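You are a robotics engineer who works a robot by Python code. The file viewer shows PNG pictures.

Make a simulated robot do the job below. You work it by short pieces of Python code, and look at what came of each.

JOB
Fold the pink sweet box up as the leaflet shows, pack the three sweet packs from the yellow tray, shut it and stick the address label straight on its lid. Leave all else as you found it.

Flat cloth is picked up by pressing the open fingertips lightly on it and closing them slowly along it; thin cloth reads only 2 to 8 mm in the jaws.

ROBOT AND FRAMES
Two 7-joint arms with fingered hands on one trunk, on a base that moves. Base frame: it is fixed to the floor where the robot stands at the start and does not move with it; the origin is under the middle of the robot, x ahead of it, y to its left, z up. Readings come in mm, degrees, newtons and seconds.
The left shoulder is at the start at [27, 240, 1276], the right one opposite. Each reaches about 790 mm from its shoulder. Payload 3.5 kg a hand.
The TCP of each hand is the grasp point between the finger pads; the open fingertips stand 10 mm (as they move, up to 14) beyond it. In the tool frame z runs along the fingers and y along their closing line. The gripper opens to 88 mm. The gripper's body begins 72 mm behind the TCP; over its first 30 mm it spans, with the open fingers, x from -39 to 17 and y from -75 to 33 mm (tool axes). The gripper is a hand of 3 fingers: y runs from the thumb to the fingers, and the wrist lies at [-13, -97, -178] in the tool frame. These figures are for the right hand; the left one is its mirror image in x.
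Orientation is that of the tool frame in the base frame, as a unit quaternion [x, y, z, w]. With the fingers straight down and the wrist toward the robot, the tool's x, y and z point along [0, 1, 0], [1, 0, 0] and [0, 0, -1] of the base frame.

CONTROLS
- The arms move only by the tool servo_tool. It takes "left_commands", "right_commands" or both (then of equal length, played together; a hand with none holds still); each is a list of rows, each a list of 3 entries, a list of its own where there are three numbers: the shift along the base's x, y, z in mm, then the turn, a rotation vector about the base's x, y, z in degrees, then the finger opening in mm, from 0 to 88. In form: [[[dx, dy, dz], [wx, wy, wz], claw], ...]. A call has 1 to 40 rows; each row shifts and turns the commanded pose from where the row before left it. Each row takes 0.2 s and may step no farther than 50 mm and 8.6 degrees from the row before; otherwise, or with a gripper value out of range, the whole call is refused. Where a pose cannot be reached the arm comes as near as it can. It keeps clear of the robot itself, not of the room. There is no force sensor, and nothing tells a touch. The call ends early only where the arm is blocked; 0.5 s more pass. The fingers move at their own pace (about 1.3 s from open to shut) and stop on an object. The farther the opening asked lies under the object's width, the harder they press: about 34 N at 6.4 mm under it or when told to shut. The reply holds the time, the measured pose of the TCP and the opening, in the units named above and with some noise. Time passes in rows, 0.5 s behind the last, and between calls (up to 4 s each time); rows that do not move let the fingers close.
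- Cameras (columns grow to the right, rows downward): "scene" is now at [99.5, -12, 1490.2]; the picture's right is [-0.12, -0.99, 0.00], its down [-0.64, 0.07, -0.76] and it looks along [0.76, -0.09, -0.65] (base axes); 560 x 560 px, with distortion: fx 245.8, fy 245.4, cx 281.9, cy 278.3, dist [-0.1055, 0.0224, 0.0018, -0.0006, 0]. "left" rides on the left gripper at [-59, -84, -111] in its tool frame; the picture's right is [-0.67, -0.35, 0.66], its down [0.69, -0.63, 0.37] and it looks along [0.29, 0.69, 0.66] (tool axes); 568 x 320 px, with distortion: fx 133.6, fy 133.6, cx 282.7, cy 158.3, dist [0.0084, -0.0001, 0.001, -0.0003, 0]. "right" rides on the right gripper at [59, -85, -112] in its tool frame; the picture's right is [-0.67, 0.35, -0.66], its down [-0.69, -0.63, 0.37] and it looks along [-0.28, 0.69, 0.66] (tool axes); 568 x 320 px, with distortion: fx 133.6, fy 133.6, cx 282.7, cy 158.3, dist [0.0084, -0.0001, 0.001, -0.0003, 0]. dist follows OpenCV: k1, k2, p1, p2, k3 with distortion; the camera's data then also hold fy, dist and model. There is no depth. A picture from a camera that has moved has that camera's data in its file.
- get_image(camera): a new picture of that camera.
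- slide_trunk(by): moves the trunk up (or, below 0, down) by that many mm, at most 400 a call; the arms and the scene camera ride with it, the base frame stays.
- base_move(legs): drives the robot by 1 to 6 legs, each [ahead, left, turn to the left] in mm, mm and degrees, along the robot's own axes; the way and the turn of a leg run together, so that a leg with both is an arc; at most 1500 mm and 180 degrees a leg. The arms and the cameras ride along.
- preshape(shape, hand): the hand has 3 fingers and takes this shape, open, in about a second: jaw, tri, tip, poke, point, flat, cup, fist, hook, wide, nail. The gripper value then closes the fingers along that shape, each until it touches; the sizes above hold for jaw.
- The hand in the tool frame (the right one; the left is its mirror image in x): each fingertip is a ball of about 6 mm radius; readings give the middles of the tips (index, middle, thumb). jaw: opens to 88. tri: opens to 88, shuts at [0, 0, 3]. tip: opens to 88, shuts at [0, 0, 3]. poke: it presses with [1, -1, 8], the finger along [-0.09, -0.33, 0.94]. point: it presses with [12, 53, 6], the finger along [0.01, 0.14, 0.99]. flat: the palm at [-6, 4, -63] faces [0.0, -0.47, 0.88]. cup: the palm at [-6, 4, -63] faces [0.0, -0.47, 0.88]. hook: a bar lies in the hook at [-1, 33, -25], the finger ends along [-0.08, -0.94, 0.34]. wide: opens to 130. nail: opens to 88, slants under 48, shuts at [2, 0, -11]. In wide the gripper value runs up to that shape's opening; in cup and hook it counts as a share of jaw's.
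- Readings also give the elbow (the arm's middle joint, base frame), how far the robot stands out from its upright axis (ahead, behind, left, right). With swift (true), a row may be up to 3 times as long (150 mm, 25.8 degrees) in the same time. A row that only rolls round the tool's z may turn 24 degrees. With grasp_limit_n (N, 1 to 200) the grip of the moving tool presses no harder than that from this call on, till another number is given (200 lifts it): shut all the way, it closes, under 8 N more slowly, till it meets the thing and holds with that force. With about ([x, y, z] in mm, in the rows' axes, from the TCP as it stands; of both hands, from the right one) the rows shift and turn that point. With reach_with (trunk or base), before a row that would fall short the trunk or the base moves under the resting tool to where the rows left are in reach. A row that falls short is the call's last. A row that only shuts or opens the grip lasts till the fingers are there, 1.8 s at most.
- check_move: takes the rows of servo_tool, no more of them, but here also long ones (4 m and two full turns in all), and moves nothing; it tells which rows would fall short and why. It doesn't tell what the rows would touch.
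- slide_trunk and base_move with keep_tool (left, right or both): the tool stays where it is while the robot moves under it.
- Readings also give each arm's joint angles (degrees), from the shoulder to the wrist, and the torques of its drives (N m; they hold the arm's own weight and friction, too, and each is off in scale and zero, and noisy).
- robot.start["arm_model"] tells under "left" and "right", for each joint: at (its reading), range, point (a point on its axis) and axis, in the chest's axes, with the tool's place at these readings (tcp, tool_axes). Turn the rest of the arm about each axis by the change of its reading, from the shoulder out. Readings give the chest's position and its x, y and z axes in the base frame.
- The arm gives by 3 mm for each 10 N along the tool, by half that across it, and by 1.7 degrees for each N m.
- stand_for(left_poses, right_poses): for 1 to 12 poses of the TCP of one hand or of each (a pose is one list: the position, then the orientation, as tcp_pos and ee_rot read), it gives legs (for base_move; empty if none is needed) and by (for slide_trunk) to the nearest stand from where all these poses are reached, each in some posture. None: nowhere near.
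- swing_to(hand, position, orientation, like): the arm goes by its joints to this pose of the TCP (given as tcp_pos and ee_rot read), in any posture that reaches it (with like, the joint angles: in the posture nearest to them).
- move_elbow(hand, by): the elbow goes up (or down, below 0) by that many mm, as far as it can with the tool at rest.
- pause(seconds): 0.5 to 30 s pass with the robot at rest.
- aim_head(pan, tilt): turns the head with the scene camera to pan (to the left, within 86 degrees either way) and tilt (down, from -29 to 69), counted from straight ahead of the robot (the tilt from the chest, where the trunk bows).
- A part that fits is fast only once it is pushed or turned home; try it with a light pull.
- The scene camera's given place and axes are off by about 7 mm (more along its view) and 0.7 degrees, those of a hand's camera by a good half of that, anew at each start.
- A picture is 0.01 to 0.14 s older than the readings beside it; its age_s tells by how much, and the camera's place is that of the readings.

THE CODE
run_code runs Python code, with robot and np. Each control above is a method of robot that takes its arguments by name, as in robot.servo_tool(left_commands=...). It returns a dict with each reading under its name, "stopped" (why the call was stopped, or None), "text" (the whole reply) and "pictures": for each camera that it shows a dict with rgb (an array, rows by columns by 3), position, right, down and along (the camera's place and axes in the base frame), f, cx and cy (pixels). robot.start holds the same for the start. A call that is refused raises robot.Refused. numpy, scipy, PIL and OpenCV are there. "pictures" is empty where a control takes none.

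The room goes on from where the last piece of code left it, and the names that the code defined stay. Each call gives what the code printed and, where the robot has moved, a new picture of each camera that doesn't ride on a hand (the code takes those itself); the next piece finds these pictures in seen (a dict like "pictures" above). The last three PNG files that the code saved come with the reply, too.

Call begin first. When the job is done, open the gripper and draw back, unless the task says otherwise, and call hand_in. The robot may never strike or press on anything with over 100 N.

Request:
begin()

```text
The code runs in /workdir/runs/start0.
time: 0.0
left_tcp_pos: [394.9, 84.7, 1044.9]
left_ee_rot: [0.707, 0.707, 0.0, -0.001]
left_width: 87.5
left_shape: jaw
left_fingertips: [[-5.6, 49.0, 2.7], [8.9, 49.6, 3.5], [-0.3, -49.0, 1.3]]
left_joint angles: [21.5, -4.9, -21.4, 127.8, 45.6, -148.4, 79.5]
left_joint torques: [7.76, -1.81, 0.96, 2.06, -0.14, 0.11, -0.03]
left_elbow: [145.8, 194.6, 1000.5]
right_tcp_pos: [357.9, -275.9, 990.9]
right_ee_rot: [0.708, 0.706, 0.0, 0.0]
right_width: 87.4
right_shape: jaw
right_fingertips: [[5.0, 49.3, 1.8], [-8.5, 50.7, 2.1], [0.0, -49.3, 0.5]]
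right_joint angles: [0.5, 20.8, 2.3, 137.5, 59.0, -120.6, 55.2]
right_joint torques: [5.11, 2.91, 1.92, 3.07, -0.02, 0.19, 0.02]
right_elbow: [45.4, -347.8, 994.0]
trunk travel left (down, up): [-350.0, 105.0]
robot x, y, heading: [-3.3, -0.1, 0.0]
stands out: [460.0, 230.0, 303.0, 413.0]
chest position: [-18.5, -1.6, 1274.9]
chest axes: [[0.9995, 0.0, -0.0319], [0.0, 1.0, 0.0008], [0.0319, -0.0008, 0.9995]]
head pan, tilt: [-6.7, 38.4]
at 0 s; pictures: scene
```

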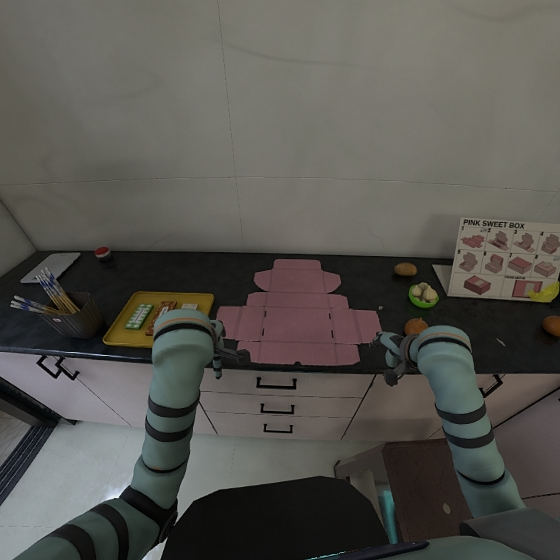

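```python
import numpy as np, cv2, json
from PIL import Image
s=robot.start
for k,v in s.items():
    if k not in('pictures','text'): print(k,v)
p=s['pictures']['scene']
print({k:v for k,v in p.items() if k!='rgb'})
def save(img,name,crop=None,sc=1,gam=1.0):
    im=img
    if crop: im=im[crop[1]:crop[3],crop[0]:crop[2]]
    im=cv2.resize(im,None,fx=sc,fy=sc,interpolation=cv2.INTER_CUBIC)
    if gam!=1: im=(255*(im/255.)**gam).astype(np.uint8)
    Image.fromarray(im).save(name)
save(p['rgb'],'a.png',(420,200,560,320),8,0.7)
save(p['rgb'],'b.png',(90,230,450,400),4,0.7)
```

```text
stopped None
time 0.0
left_tcp_pos [394.9, 84.7, 1044.9]
left_ee_rot [0.707, 0.707, 0.0, -0.001]
left_width 87.5
left_shape jaw
left_fingertips [[-5.6, 49.0, 2.7], [8.9, 49.6, 3.5], [-0.3, -49.0, 1.3]]
left_joint angles [21.5, -4.9, -21.4, 127.8, 45.6, -148.4, 79.5]
left_joint torques [7.76, -1.81, 0.96, 2.06, -0.14, 0.11, -0.03]
left_elbow [145.8, 194.6, 1000.5]
right_tcp_pos [357.9, -275.9, 990.9]
right_ee_rot [0.708, 0.706, 0.0, 0.0]
right_width 87.4
right_shape jaw
right_fingertips [[5.0, 49.3, 1.8], [-8.5, 50.7, 2.1], [0.0, -49.3, 0.5]]
right_joint angles [0.5, 20.8, 2.3, 137.5, 59.0, -120.6, 55.2]
right_joint torques [5.11, 2.91, 1.92, 3.07, -0.02, 0.19, 0.02]
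right_elbow [45.4, -347.8, 994.0]
trunk travel left (down, up) [-350.0, 105.0]
robot x, y, heading [-3.3, -0.1, 0.0]
stands out [460.0, 230.0, 303.0, 413.0]
chest position [-18.5, -1.6, 1274.9]
chest axes [[0.9995, 0.0, -0.0319], [0.0, 1.0, 0.0008], [0.0319, -0.0008, 0.9995]]
head pan, tilt [-6.7, 38.4]
arm_model {'left': {'at': [21.48, -4.9, -21.41, 127.81, 45.56, -148.35, 79.51], 'range': [[-66.0, 170.0], [-23.0, 147.0], [-147.0, 147.0], [2.0, 144.0], [-164.0, 164.0], [-164.0, 164.0], [-172.0, 172.0]], 'point': [[38.5, 174.0, 1.0], [45.8, 241.0, 2.3], [76.5, 231.5, -82.1], [171.8, 196.0, -269.0], [233.9, 158.0, -206.5], [318.6, 99.7, -41.6], [353.1, 99.6, -84.4]], 'axis': [[0.0003, -0.9556, -0.2948], [0.9302, -0.1079, 0.3509], [-0.3403, 0.1052, 0.9344], [-0.4678, -0.8809, -0.0712], [-0.4358, 0.3, -0.8485], [-0.977, -0.1578, -0.1434], [-0.6265, 0.0006, 0.7794]], 'slides': [False, False, False, False, False, False, False], 'tcp': [421.0, 86.8, -216.3], 'tool_axes': [[-0.0001, 1.0, -0.0008], [0.9995, 0.0001, 0.0312], [0.0312, -0.0008, -0.9995]]}, 'right': {'at': [0.53, 20.78, 2.27, 137.53, 58.96, -120.63, 55.18], 'range': [[-66.0, 170.0], [-23.0, 147.0], [-147.0, 147.0], [2.0, 144.0], [-164.0, 164.0], [-164.0, 164.0], [-172.0, 172.0]], 'point': [[38.5, -172.0, 1.3], [38.7, -239.4, 1.3], [39.6, -271.5, -83.1], [70.6, -347.4, -279.4], [153.1, -333.2, -232.6], [282.8, -286.8, -95.4], [317.3, -286.8, -138.3]], 'axis': [[-0.0004, -0.9551, 0.2963], [-0.9999, -0.0027, -0.01], [0.0103, -0.3554, -0.9346], [-0.0406, -0.9341, 0.3548], [0.667, 0.239, 0.7056], [0.8674, -0.4943, 0.0563], [0.6268, -0.0006, -0.7792]], 'slides': [False, False, False, False, False, False, False], 'tcp': [385.3, -274.2, -270.1], 'tool_axes': [[0.0, 1.0, -0.0008], [0.9995, 0.0, 0.0316], [0.0316, -0.0008, -0.9995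]]}}
{'position': array([  99.5,  -12. , 1490.2]), 'right': array([-0.1171, -0.9931,  0.003 ]), 'down': array([-0.641 ,  0.0733, -0.764 ]), 'along': array([ 0.7585, -0.0914, -0.6452]), 'f': 245.8, 'cx': 281.9, 'cy': 278.3, 'fy': 245.4, 'dist': array([-0.1055,  0.0224,  0.0018, -0.0006,  0.    ]), 'model': 'radial', 'age_s': 0.026}
at 0 s; pictures: a.png, b.png
```

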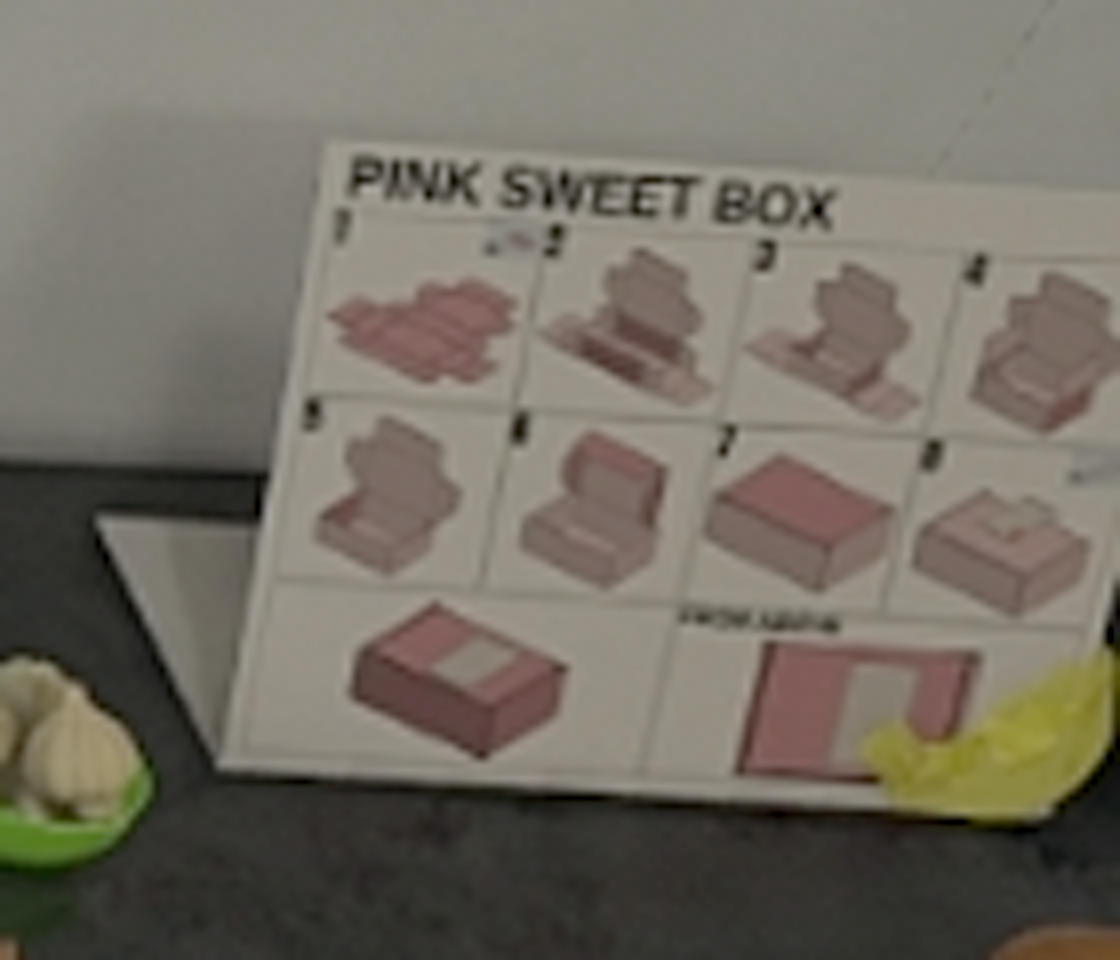

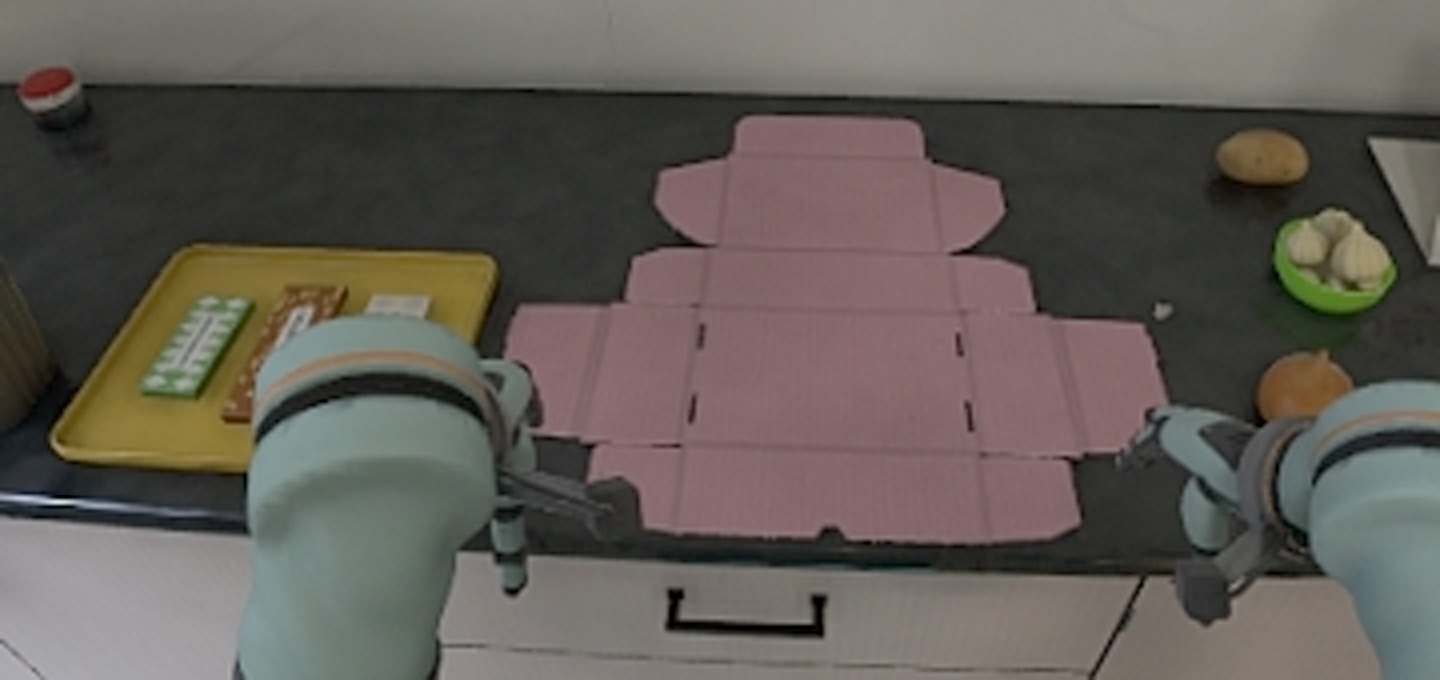

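```python
from scipy.spatial.transform import Rotation as R
import pickle
np.set_printoptions(precision=1,suppress=True,linewidth=150)
def img(cam):
    r=robot.get_image(camera=cam)
    return r['pictures'][cam]
def KD(p):
    K=np.array([[p['f'],0,p['cx']],[0,p.get('fy',p['f']),p['cy']],[0,0,1.]])
    return K,np.array(p.get('dist',np.zeros(5)),float)
def CR(p):
    M=np.array([p['right'],p['down'],p['along']],float)
    u,s_,vt=np.linalg.svd(M); return u@vt
def ray(p,uv):
    K,D=KD(p)
    n=cv2.undistortPointsIter(np.array(uv,float).reshape(-1,1,2),K,D,None,None,(cv2.TERM_CRITERIA_COUNT|cv2.TERM_CRITERIA_EPS,50,1e-9)).reshape(-1,2)
    d=np.c_[n,np.ones(len(n))]@CR(p)
    return d/np.linalg.norm(d,axis=1,keepdims=True)
def onz(p,uv,z):
    d=ray(p,uv); o=np.array(p['position'],float)
    return o+d*((z-o[2])/d[:,2])[:,None]
def proj(p,P):
    K,D=KD(p)
    Pc=(np.array(P,float).reshape(-1,3)-p['position'])@CR(p).T
    uv,_=cv2.projectPoints(Pc,np.zeros(3),np.zeros(3),K,D)
    return uv.reshape(-1,2)
def tri(obs):
    A=np.zeros((3,3));b=np.zeros(3)
    for p,uv in obs:
        d=ray(p,[uv])[0];M=np.eye(3)-np.outer(d,d);A+=M;b+=M@np.array(p['position'])
    return np.linalg.solve(A,b)
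L=img('left');Rr=img('right')
save(L['rgb'],'a.png',None,2,0.7);save(Rr['rgb'],'b.png',None,2,0.7)
for q in (L,Rr): print({k:v for k,v in q.items() if k!='rgb'})
S0=s['pictures']['scene']
```

```text
{'position': array([ 311. ,   25.6, 1155. ]), 'right': array([-0.4, -0.7, -0.7]), 'down': array([-0.6,  0.7, -0.4]), 'along': array([ 0.7,  0.3, -0.7]), 'f': 133.6, 'cx': 282.7, 'cy': 158.3, 'fy': 133.6, 'dist': array([ 0., -0.,  0., -0.,  0.]), 'model': 'radial', 'age_s': 0.05}
{'position': array([ 273.8, -216.7, 1103.3]), 'right': array([ 0.4, -0.7,  0.7]), 'down': array([-0.6, -0.7, -0.4]), 'along': array([ 0.7, -0.3, -0.7]), 'f': 133.6, 'cx': 282.7, 'cy': 158.3, 'fy': 133.6, 'dist': array([ 0., -0.,  0., -0.,  0.]), 'model': 'radial', 'age_s': 0.038}
at 0 s; pictures: a.png, b.png
```

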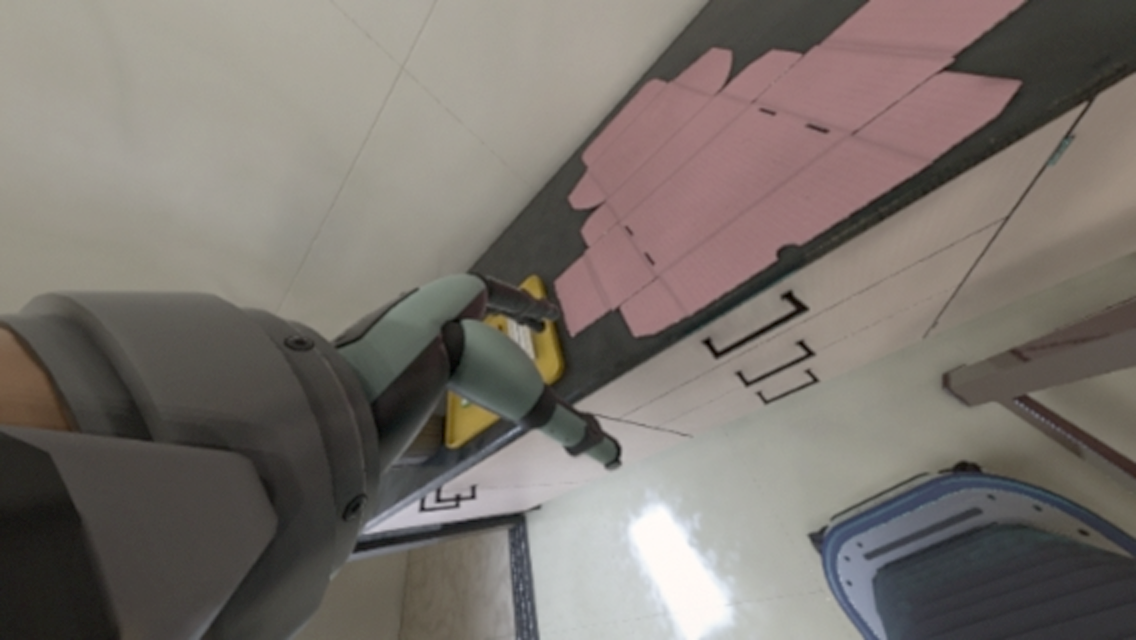

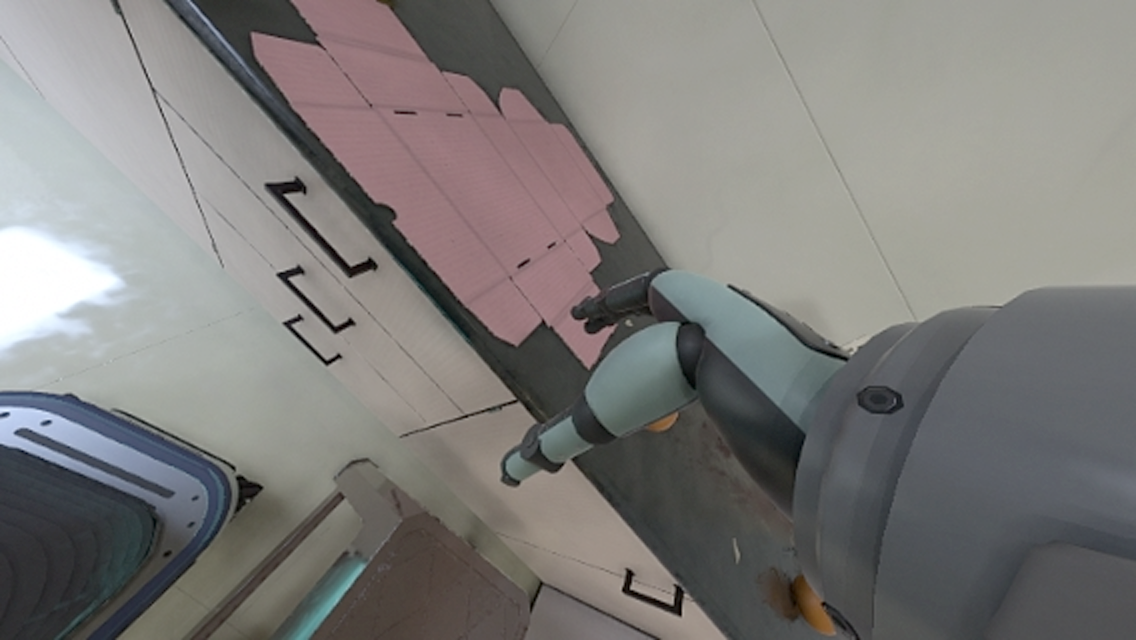

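```python
def c2(uv,crop=(0,0),sc=1): return [(uv[0]+.5)/sc-.5+crop[0],(uv[1]+.5)/sc-.5+crop[1]]
sc_=[(701,336),(692,408),(959,344),(968,416)]
l_=[(629,230),(650,259),(768,111),(818,128)]
r_=[(455,115),(405,113),(551,245),(524,263)]
for a,b,c in zip(sc_,l_,r_):
    o=[(S0,c2(a,(90,230),4)),(L,c2(b,(0,0),2)),(Rr,c2(c,(0,0),2))]
    print(tri(o),tri(o[1:]),tri(o[:2]),tri([o[0],o[2]]))
```

```text
[672.7 -19.2 846.4] [674.1 -17.4 844.7] [692.5 -21.  827. ] [669.2 -21.4 850.1]
[594.8  -6.2 845.4] [595.2  -3.8 843.3] [636.1  -8.8 797.2] [591.7  -8.7 849.4]
[ 643.7 -244.6  838.7] [ 642.  -243.7  839.3] [ 648.5 -248.   833. ] [ 643.  -244.5  840.7]
[ 566.6 -232.6  837.5] [ 564.5 -231.8  838.1] [ 568.9 -234.5  833.7] [ 568.7 -232.9  837.4]
at 0 s; pictures: none, as the robot has not moved
```

```python
def ortho(p,x0,x1,y0,y1,z,res=1.0,gam=0.7,grid=50,name=None):
    # up = +x, left = +y
    H=int((x1-x0)/res);W=int((y1-y0)/res)
    xs=x1-(np.arange(H)+.5)*res; ys=y1-(np.arange(W)+.5)*res
    X,Y=np.meshgrid(xs,ys,indexing='ij')
    P=np.stack([X,Y,np.full_like(X,z)],-1).reshape(-1,3)
    Pc=(P-p['position'])@CR(p).T
    K,D=KD(p)
    zz=np.maximum(Pc[:,2],1e-3);x=Pc[:,0]/zz;y=Pc[:,1]/zz;r2=x*x+y*y
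    k=1+D[0]*r2+D[1]*r2**2+D[4]*r2**3
    u=K[0,0]*(x*k+2*D[2]*x*y+D[3]*(r2+2*x*x))+K[0,2];v=K[1,1]*(y*k+D[2]*(r2+2*y*y)+2*D[3]*x*y)+K[1,2]
    bad=(Pc[:,2]<1)|(r2>9);u[bad]=-10;v[bad]=-10
    im=cv2.remap(p['rgb'],u.reshape(H,W).astype(np.float32),v.reshape(H,W).astype(np.float32),cv2.INTER_CUBIC)
    im=(255*(im/255.)**gam).astype(np.uint8)
    if grid:
        ov=im.copy()
        for gx in np.arange(np.ceil(x0/grid)*grid,x1,grid):
            r=int((x1-gx)/res);cv2.line(ov,(0,r),(W,r),(0,255,255),1);cv2.putText(im,str(int(gx)),(2,r-2),0,0.4,(255,255,0),1);cv2.putText(ov,str(int(gx)),(2,r-2),0,0.4,(255,255,0),1)
        for gy in np.arange(np.ceil(y0/grid)*grid,y1,grid):
            c=int((y1-gy)/res);cv2.line(ov,(c,0),(c,H),(0,255,255),1);cv2.putText(im,str(int(gy)),(c+2,12),0,0.4,(255,255,0),1);cv2.putText(ov,str(int(gy)),(c+2,12),0,0.4,(255,255,0),1)
        im=cv2.addWeighted(im,0.75,ov,0.25,0)
    if name: Image.fromarray(im).save(name)
    return im
ortho(S0,350,1150,-1100,700,840,1.25,name='a.png',grid=100)
r=robot.aim_head(pan=-50,tilt=45); print(r['text'])
S1=img('scene'); save(S1['rgb'],'b.png',None,2,0.7)
r=robot.aim_head(pan=45,tilt=45)
S2=img('scene'); save(S2['rgb'],'c.png',None,2,0.7)
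```

```text
time: 1.5
left_tcp_pos: [394.5, 84.7, 1044.8]
left_ee_rot: [0.707, 0.707, 0.0, -0.002]
left_width: 87.5
left_shape: jaw
left_fingertips: [[-5.6, 49.0, 2.7], [8.9, 49.6, 3.5], [-0.3, -49.0, 1.3]]
left_joint angles: [21.4, -5.0, -21.4, 127.8, 45.5, -148.5, 79.5]
left_joint torques: [8.0, -2.15, 0.7, 2.17, -0.12, 0.08, -0.01]
left_elbow: [145.8, 194.6, 1000.5]
right_tcp_pos: [358.2, -275.6, 991.1]
right_ee_rot: [0.708, 0.706, 0.0, -0.001]
right_width: 87.4
right_shape: jaw
right_fingertips: [[5.0, 49.3, 1.8], [-8.5, 50.7, 2.1], [0.0, -49.3, 0.5]]
right_joint angles: [0.7, 20.7, 2.3, 137.5, 59.1, -120.8, 55.3]
right_joint torques: [5.29, 2.66, 1.8, 3.39, -0.03, 0.15, 0.01]
right_elbow: [45.2, -348.3, 993.0]
trunk travel left (down, up): [-350.0, 105.0]
robot x, y, heading: [-3.3, -0.1, 0.0]
stands out: [460.0, 230.0, 303.0, 412.0]
chest position: [-18.5, -1.6, 1274.9]
chest axes: [[0.9995, 0.0, -0.0319], [0.0, 1.0, 0.0008], [0.0319, -0.0008, 0.9995]]
head pan, tilt: [-50.0, 45.0]
at 4 s; pictures: scene, a.png, b.png, c.png
```

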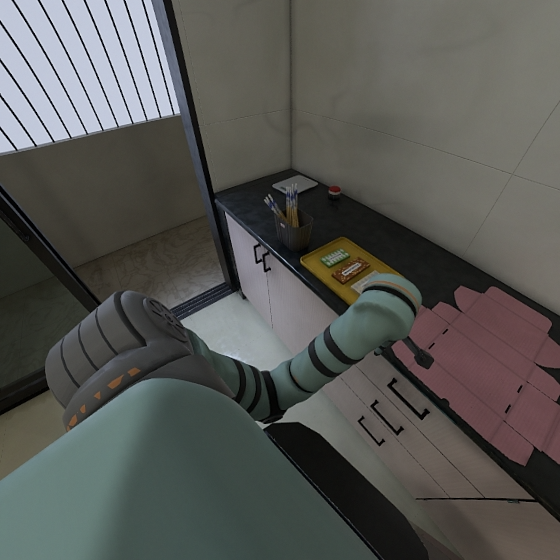

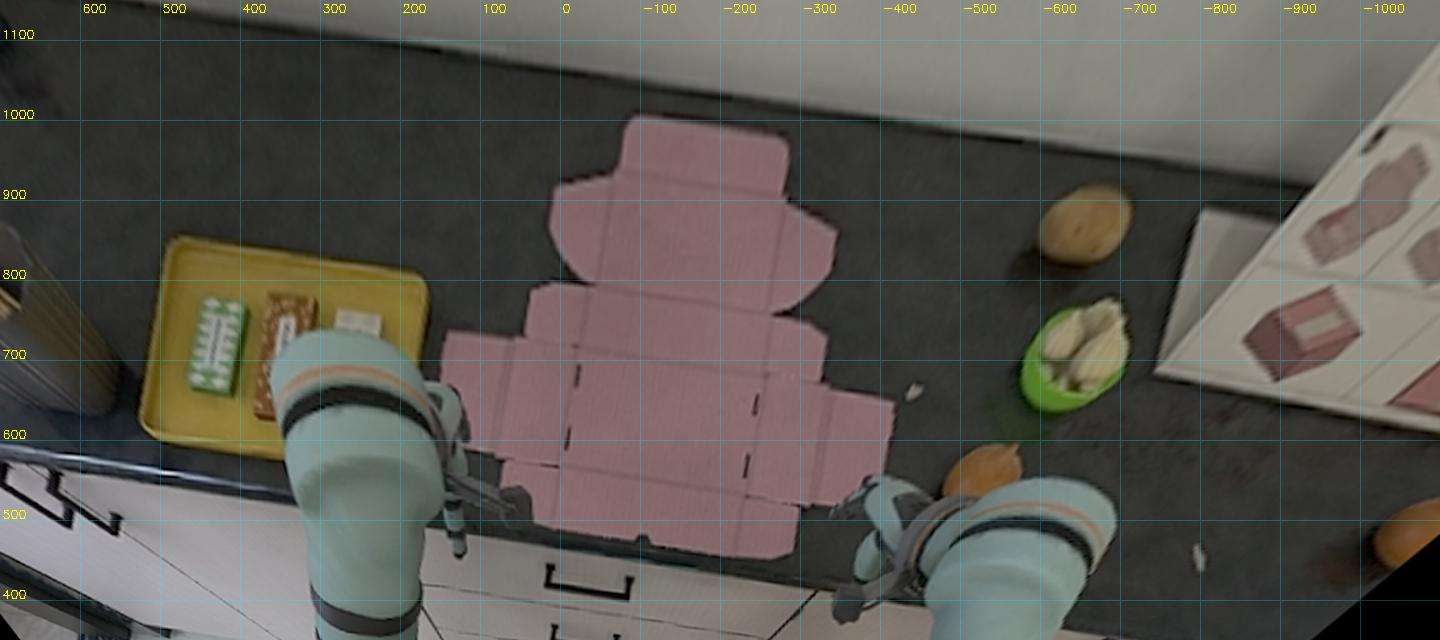

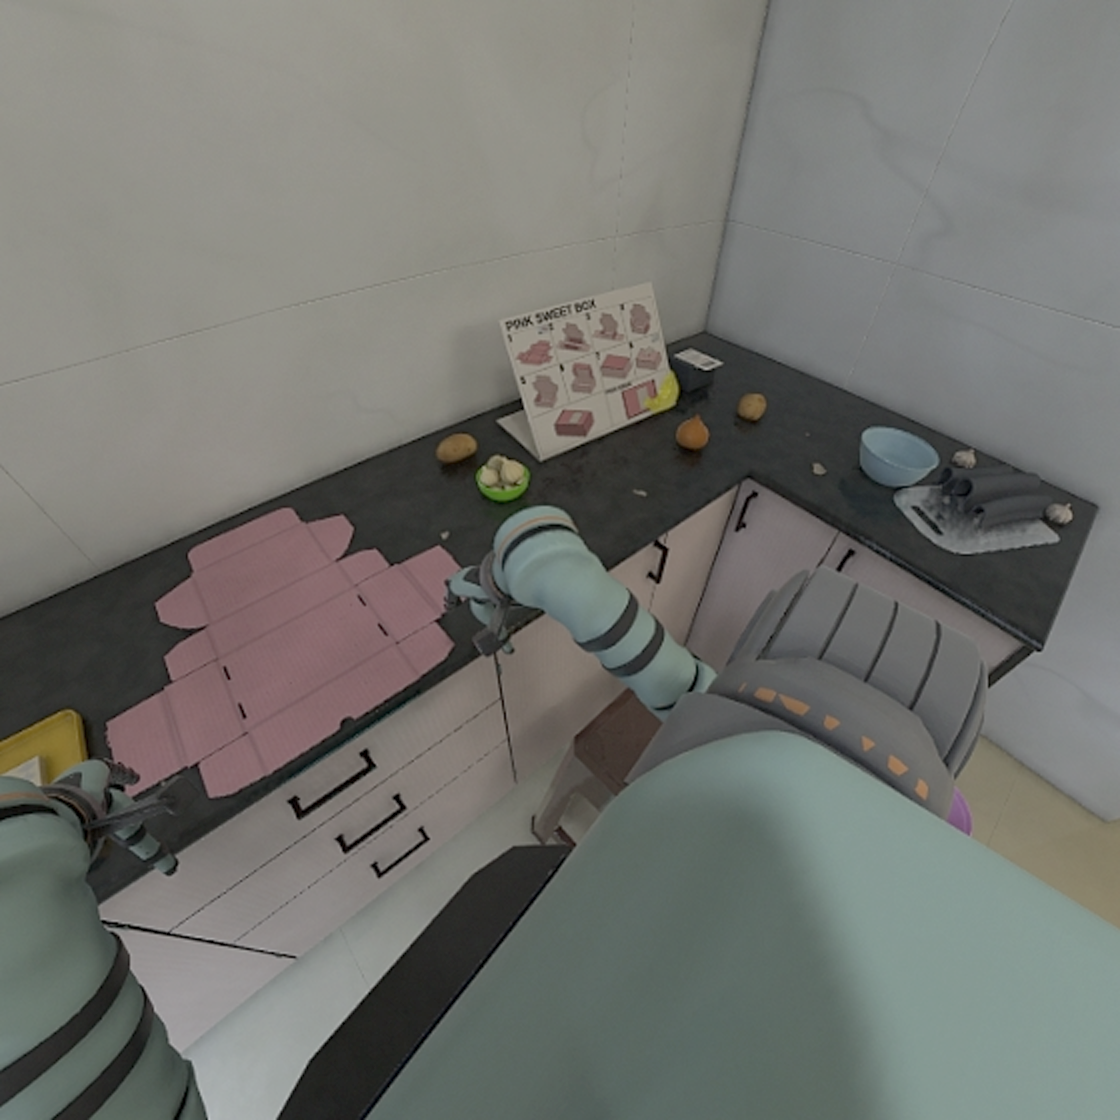

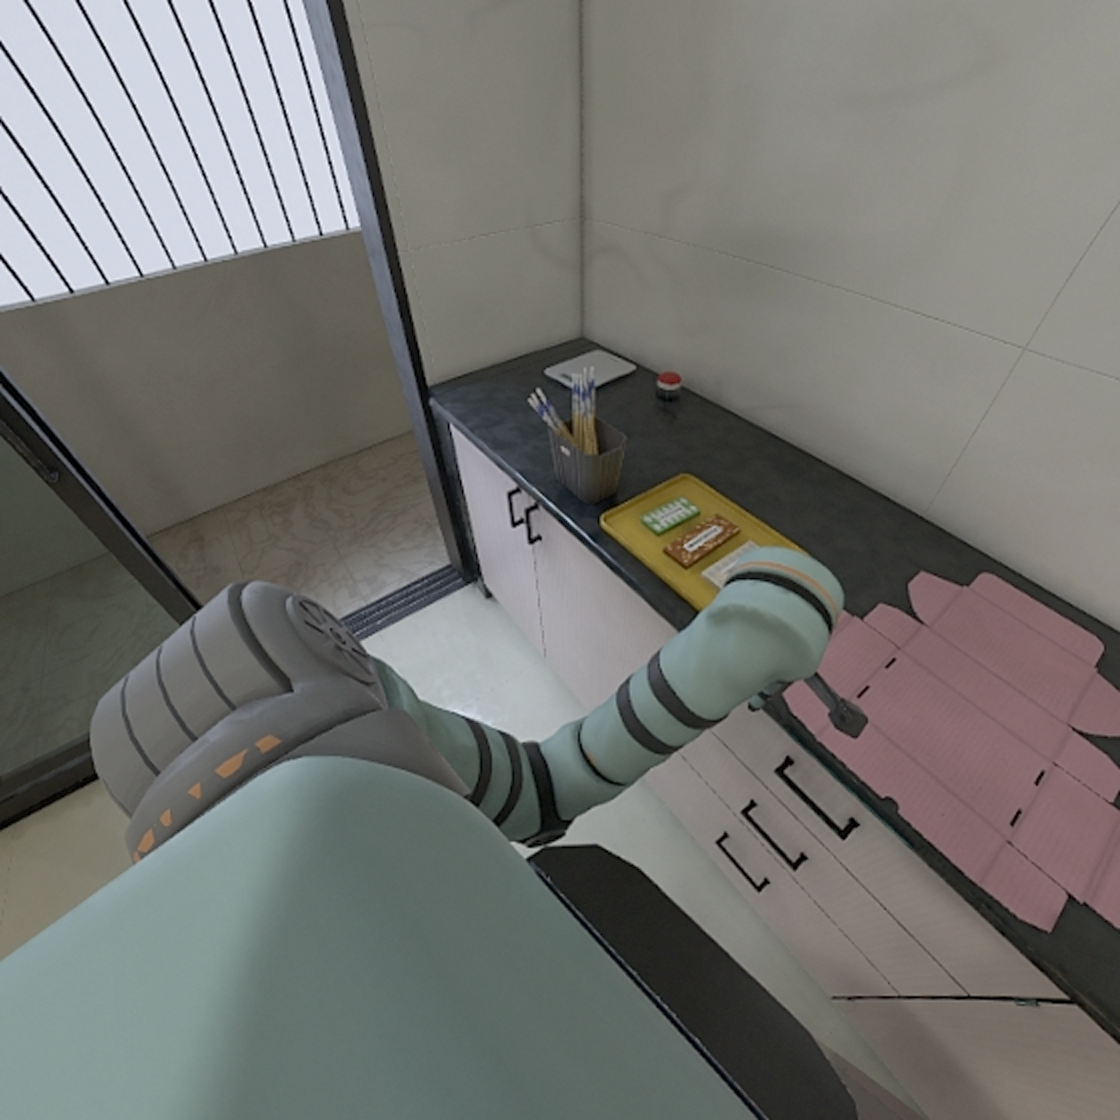

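```python
ST={}
def upd(r):
    for k,v in r.items():
        if k not in('pictures','text'): ST[k]=v
    if r.get('stopped'): print('STOPPED:',r['stopped'])
    return r
upd(r)
def pos(h): return np.array(ST[h+'_tcp_pos'],float)
def rot(h): return R.from_quat(ST[h+'_ee_rot'])
def show():
    for h in('left','right'):
        M=rot(h).as_matrix()
        print(h,pos(h),'y',np.round(M[:,1],2).tolist(),'z',np.round(M[:,2],2).tolist(),'w',ST[h+'_width'],ST[h+'_shape'],'q',ST[h+'_joint angles'],'elb',ST[h+'_elbow'])
    print('t',ST['time'],'base',ST['robot x, y, heading'],'chest',ST['chest position'])
def Rzy(z,y):
    z=np.array(z,float);z/=np.linalg.norm(z);y=np.array(y,float);y=y-z*(y@z);y/=np.linalg.norm(y)
    return R.from_matrix(np.c_[np.cross(y,z),y,z])
DOWN=Rzy([0,0,-1],[1,0,0])
# leaflet corners
for uv0,uv1 in [((447.5,296),(541,461)),((460.7,217.8),(499,319))]:
    print(tri([(S0,uv0),(S1,c2(uv1,(0,0),2))]), onz(S0,[uv0],840), onz(S1,[c2(uv1,(0,0),2)],840))
print(onz(S1,[c2(u,(0,0),2) for u in [(680,405),(697,392),(750,477),(1043,648),(1097,507),(706,333)]],840))
# stool
print(tri([(S0,(382,445)),(L,c2((1012,355),(0,0),2)),(Rr,c2((403,517),(0,0),2))]))
print(tri([(S0,(334,463)),(L,c2((945,375),(0,0),2)),(Rr,c2((352,462),(0,0),2))]))
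save(S1['rgb'],'a.png',(240,130,400,240),8,0.7)
save(S0['rgb'],'b.png',(300,400,560,560),4,0.6)
```

```text
[ 702.1 -770.2  815.3] [[ 682.3 -744.9  840. ]] [[ 676.2 -742.   840. ]]
[ 865.4 -819.1 1087. ] [[ 1333.8 -1312.6   840. ]] [[ 1369.6 -1291.3   840. ]]
[[  575.5 -1182.9   840. ]
 [  578.3 -1282.7   840. ]
 [  294.4 -1010.6   840. ]
 [ -312.4  -928.5   840. ]
 [ -404.1 -1521.8   840. ]
 [  770.1 -1701.8   840. ]]
[ 315.2 -413.3  309.9]
[ 345.6 -305.9   68.5]
at 4 s; pictures: a.png, b.png
```

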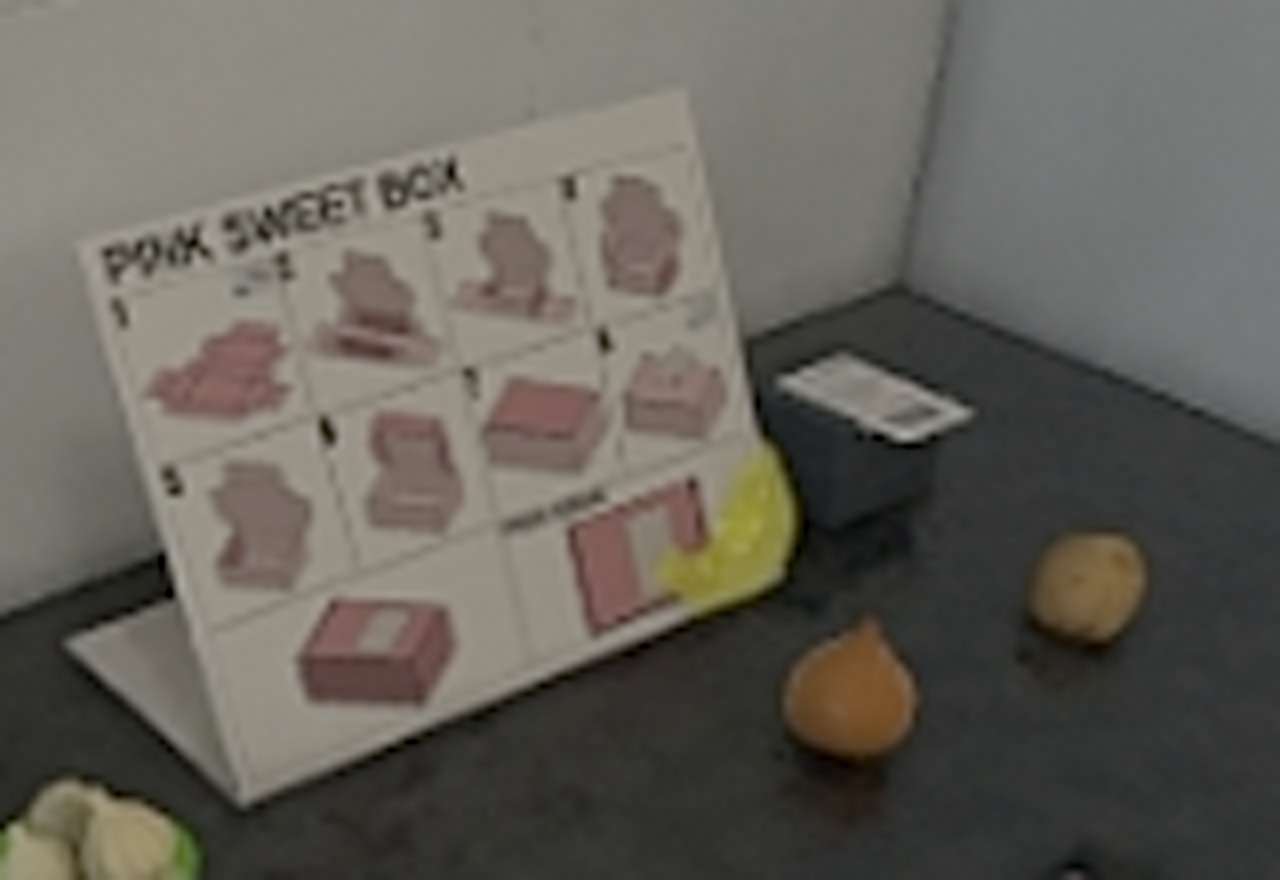

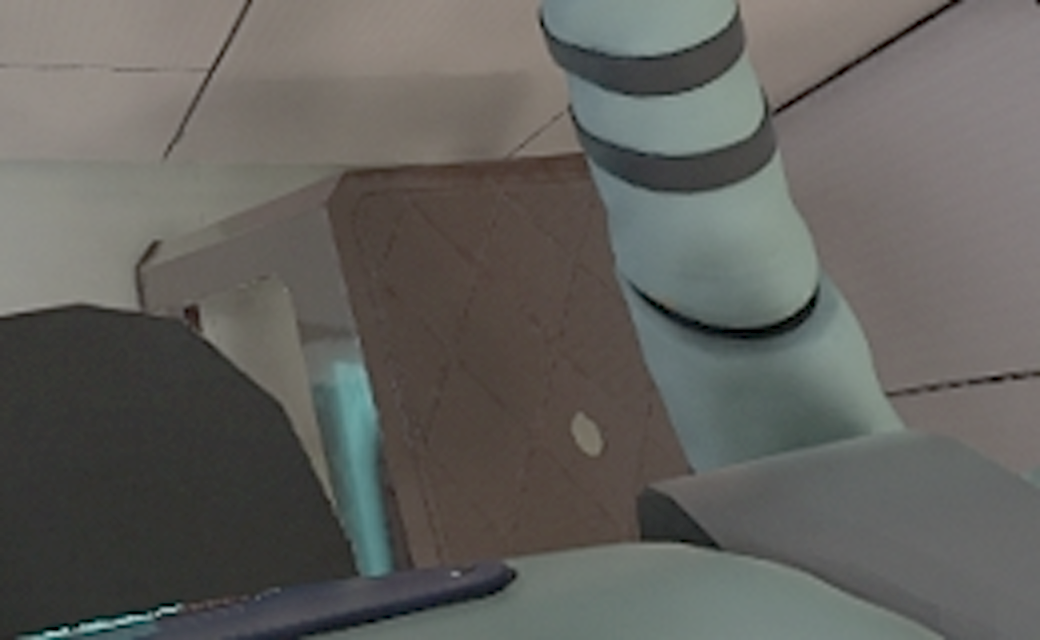

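```python
CMD={}
def sync(hs=('left','right')):
    for h in hs: CMD[h]=[pos(h),rot(h),float(ST[h+'_width']) if h not in CMD else CMD[h][2]]
sync(); CMD['left'][2]=88;CMD['right'][2]=88
def seg_n(a,b,step,ang):
    return max(1,int(np.ceil(np.linalg.norm(b[0]-a[0])/step-1e-9)),int(np.ceil(np.degrees((b[1]*a[1].inv()).magnitude())/ang-1e-9)))
def fill(cur,t):
    if t is None: return [cur[0],cur[1],cur[2]]
    t=list(t)+[None]*(3-len(t))
    return [cur[0] if t[0] is None else np.array(t[0],float),cur[1] if t[1] is None else t[1],cur[2] if t[2] is None else float(t[2])]
def plan(ways,step=30,ang=7,wjump=False):
    # ways: list of dict hand->(pos,rot,w) ; returns dense poses per hand
    hs=[h for h in('left','right') if any(h in w for w in ways)]
    cur={h:list(CMD[h]) for h in hs}; out={h:[] for h in hs}
    for w in ways:
        tg={h:fill(cur[h],w.get(h)) for h in hs}
        n=max([seg_n(cur[h],tg[h],w.get('step',step),ang) for h in hs]+[w.get('n',1)])
        for h in hs:
            a,b=cur[h],tg[h];rv=(b[1]*a[1].inv()).as_rotvec()
            for i in range(1,n+1):
                f=i/n;out[h].append([a[0]+(b[0]-a[0])*f,R.from_rotvec(rv*f)*a[1],b[2] if wjump else a[2]+(b[2]-a[2])*f])
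        cur=tg
    return out
def torows(start,ps):
    rows=[];a=start
    for b in ps:
        rows.append([(b[0]-a[0]).tolist(),np.degrees((b[1]*a[1].inv()).as_rotvec()).tolist(),float(b[2])]);a=b
    return rows
def go(ways,step=30,ang=7,wjump=False,verbose=True,**kw):
    if isinstance(ways,dict): ways=[ways]
    pl=plan(ways,step,ang,wjump);n=len(next(iter(pl.values())))
    for i in range(0,n,40):
        args={h+'_commands':torows(CMD[h],pl[h][i:i+40]) for h in pl}
        r=upd(robot.servo_tool(**args,**kw))
        for h in pl: CMD[h]=list(pl[h][i:i+40][-1])
        if r.get('stopped'):
            print(r['text'][:600]); sync(pl.keys()); return False
    if verbose:
        for h in pl: print(h,'at',pos(h),'err',pos(h)-CMD[h][0],'rot err %.1f'%np.degrees((rot(h)*CMD[h][1].inv()).magnitude()),'w',ST[h+'_width'])
    return True
def chk(ways,full=False):
    if isinstance(ways,dict): ways=[ways]
    hs=[h for h in('left','right') if any(h in w for w in ways)]
    cur={h:list(CMD[h]) for h in hs};ps={h:[] for h in hs}
    for w in ways:
        for h in hs:
            cur[h]=fill(cur[h],w.get(h));ps[h].append(cur[h])
    r=robot.check_move(**{h+'_commands':torows(CMD[h],ps[h]) for h in hs})
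    print(r['text']); return r
CAMT={'left':(np.array([-59,-84,-111.]),None),'right':(np.array([59,-85,-112.]),None)}
for h,p in(('left',L),('right',Rr)):
    Rt=R.from_quat(s[h+'_ee_rot']);CAMT[h]=(Rt.inv().apply(p['position']-np.array(s[h+'_tcp_pos'])),Rt.inv().as_matrix()@CR(p).T)
    print(CAMT[h][0],np.round(CAMT[h][1],2).tolist())
Rl=R.from_euler('z',-25,degrees=True)*R.from_euler('y',-35,degrees=True)*DOWN
print(Rl.apply(CAMT['right'][1][:,2])*100, Rl.apply(CAMT['right'][0]))
chk({'right':([420,-450,1080],)}); chk([{'right':([420,-450,1080],)},{'right':([570,-760,1100],Rl)}])
```

```text
[ -58.9  -84.1 -110.1] [[-0.67, 0.68, 0.28], [-0.35, -0.63, 0.69], [0.65, 0.37, 0.66]]
[  59.   -84.3 -112.4] [[-0.67, -0.69, -0.28], [0.35, -0.63, 0.69], [-0.65, 0.36, 0.66]]
[ 74.  -65.7 -14.5] [-96.1 109.9  43.7]
every row is in reach
right fingertips at the last pose, as now bent (base frame): [[468.0, -444.0, 1079.0], [469.0, -458.0, 1078.0], [369.0, -449.0, 1080.0]]
every row is in reach
right fingertips at the last pose, as now bent (base frame): [[609.0, -772.0, 1128.0], [604.0, -786.0, 1128.0], [532.0, -743.0, 1072.0]]
at 4 s; pictures: scene
```

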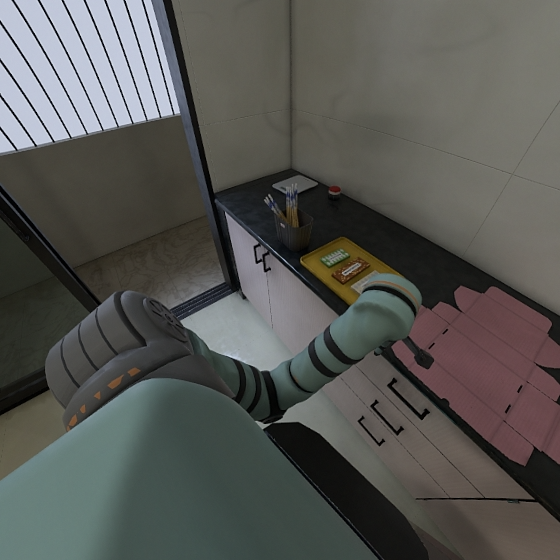

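```python
robot.aim_head(pan=-35,tilt=45)
go([{'right':([420,-450,1080],)}])
Ra=img('right')
go([{'right':([590,-800,1080],Rl)}])
show()
Rb=img('right')
save(Ra['rgb'],'a.png',None,2,0.7);save(Rb['rgb'],'b.png',None,3,0.8)
ortho(L,-300,600,-700,500,150,1.5,name='c.png',grid=100)
```

```text
right at [ 418.7 -449.2 1079.9] err [-1.3  0.8 -0.1] rot err 0.0 w 87.5
right at [ 564.9 -750.4 1080.9] err [-25.1  49.6   0.9] rot err 6.3 w 87.6
left [ 395.7   85.1 1043.9] y [1.0, 0.0, -0.0] z [-0.0, 0.0, -1.0] w 87.5 jaw q [21.4, -5.6, -21.0, 128.3, 45.8, -149.4, 79.4] elb [143.7, 191.9, 997.3]
right [ 564.9 -750.4 1080.9] y [0.81, -0.3, 0.5] z [0.46, -0.2, -0.86] w 87.6 jaw q [55.4, 59.4, 36.4, 8.2, 66.9, -39.6, -53.5] elb [222.7, -472.2, 1242.6]
t 11.0 base [-3.3, -0.1, 0.0] chest [-18.1, -1.9, 1272.9]
at 11 s; pictures: scene, a.png, b.png, c.png
```

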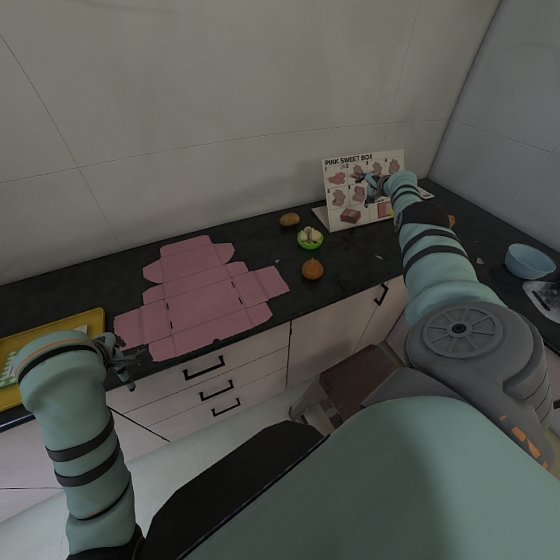

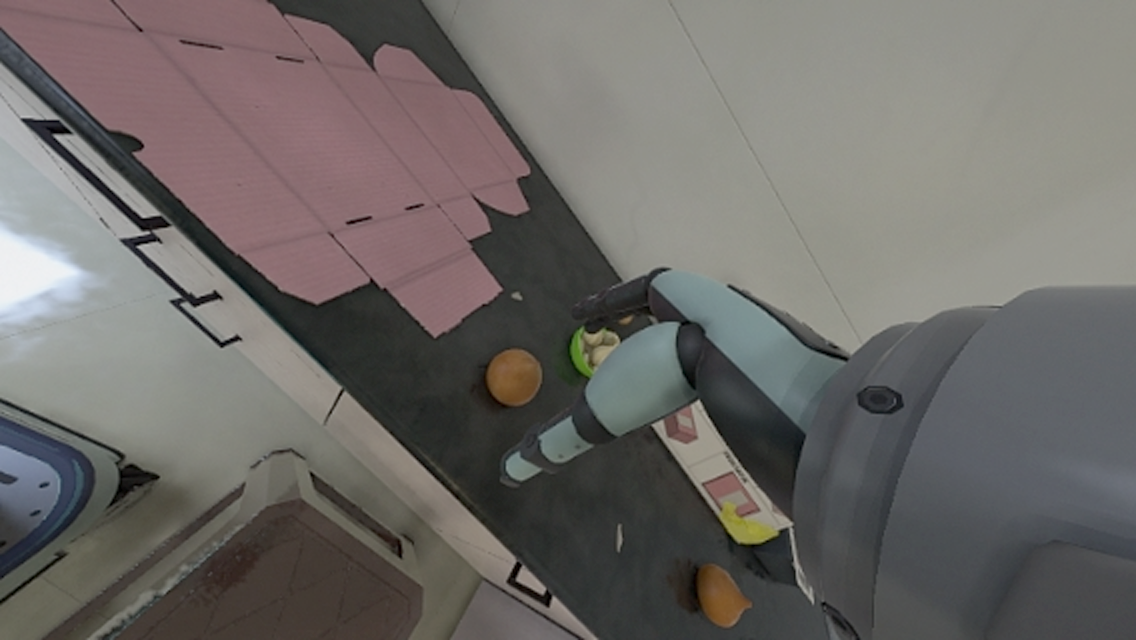

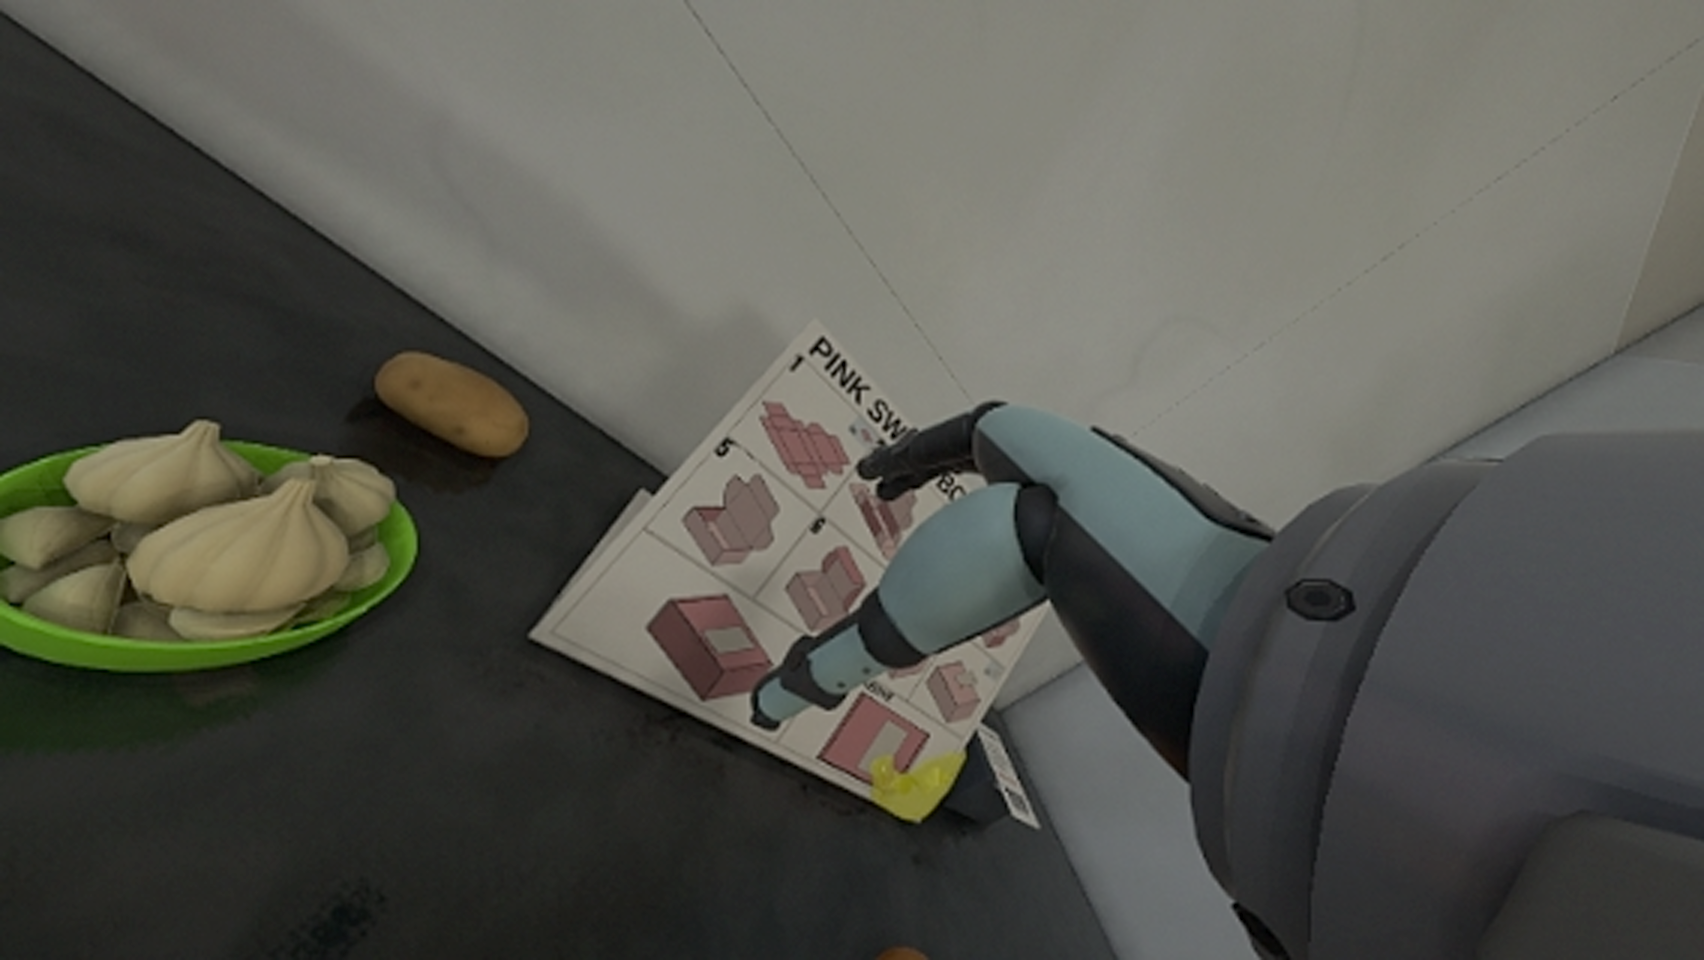

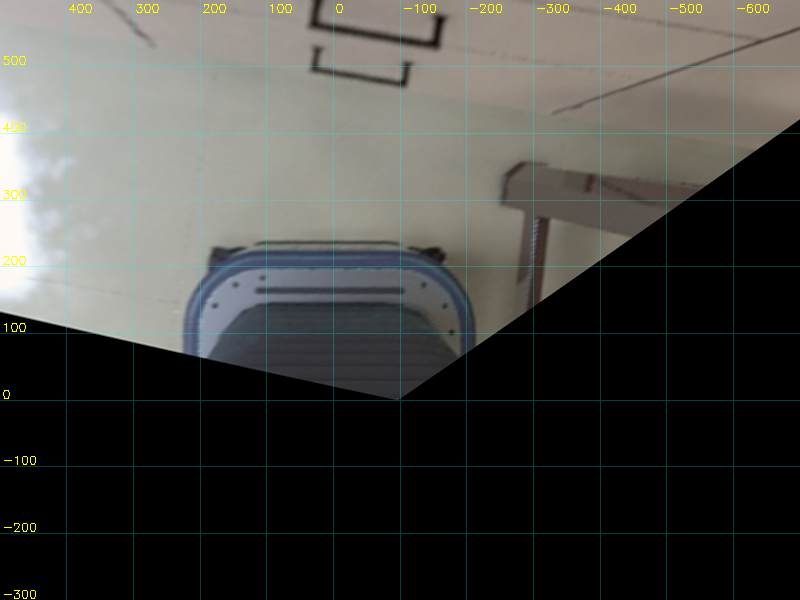

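```python
def go(ways,step=30,ang=7,wjump=False,verbose=True,tol=12,**kw):
    if isinstance(ways,dict): ways=[ways]
    pl=plan(ways,step,ang,wjump);n=len(next(iter(pl.values())))
    for i in range(0,n,40):
        args={h+'_commands':torows(CMD[h],pl[h][i:i+40]) for h in pl}
        r=upd(robot.servo_tool(**args,**kw)); globals()['LAST']=r
        for h in pl: CMD[h]=list(pl[h][i:i+40][-1])
        extra=[l for l in r['text'].split('\n') if not any(l.startswith(k) for k in('time','left_','right_','trunk travel','robot x','stands','chest','head pan'))]
        if extra: print('TEXT:',extra)
        bad=[h for h in pl if np.linalg.norm(pos(h)-CMD[h][0])>tol or np.degrees((rot(h)*CMD[h][1].inv()).magnitude())>5]
        if r.get('stopped') or bad or any('short' in e for e in extra):
            for h in pl: print('FAIL',h,'at',pos(h),'err',pos(h)-CMD[h][0],'rot err %.1f'%np.degrees((rot(h)*CMD[h][1].inv()).magnitude()))
            sync(pl.keys()); return False
    if verbose:
        for h in pl: print(h,'at',pos(h),'err',pos(h)-CMD[h][0],'rot err %.1f'%np.degrees((rot(h)*CMD[h][1].inv()).magnitude()),'w',ST[h+'_width'])
    return True
sync()
r=upd(robot.servo_tool(right_commands=[[[0,0,0],[0,0,0],88]])); print(pos('right'))
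sync()
WR={'right':np.array([-13,-97,-178.]),'left':np.array([13,-97,-178.])}
wr=pos('right')+rot('right').apply(WR['right']);print('wrist',wr)
Rn=R.from_euler('z',-45,degrees=True)*rot('right')
w2=wr+np.array([-5,10,0])
pn=w2-Rn.apply(WR['right']);print(pn)
chk({'right':(pn,Rn)})
```

```text
[ 565.4 -750.1 1080.9]
wrist [ 399.9 -697.7 1186.3]
[ 474.9 -841.8 1080.9]
every row is in reach
right fingertips at the last pose, as now bent (base frame): [[496.0, -877.0, 1104.0], [484.0, -884.0, 1104.0], [456.0, -800.0, 1056.0]]
at 11 s; pictures: scene
```

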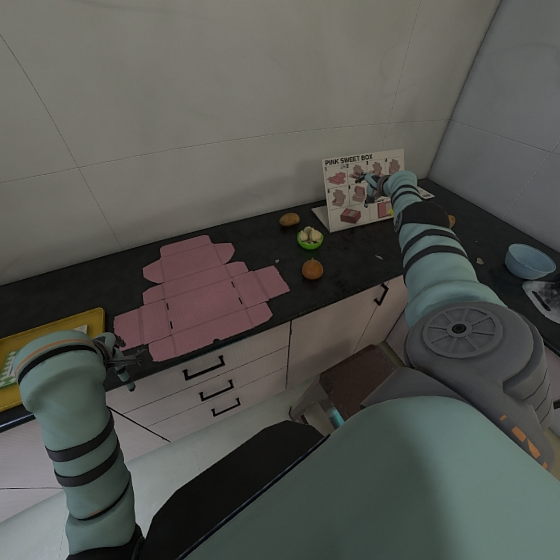

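```python
go({'right':(pn,Rn)})
ims=[img('right') for i in range(4)]
Rc=dict(ims[0]);Rc['rgb']=np.mean([i['rgb'] for i in ims],0).astype(np.uint8)
save(Rc['rgb'],'a.png',None,3,0.8)
```

```text
TEXT: ["right joints allow a turn about the tool's z of: [20.0, -30.0]"]
right at [ 473.3 -838.5 1080.5] err [-1.6  3.3 -0.4] rot err 0.3 w 87.6
at 14 s; pictures: scene, a.png
```

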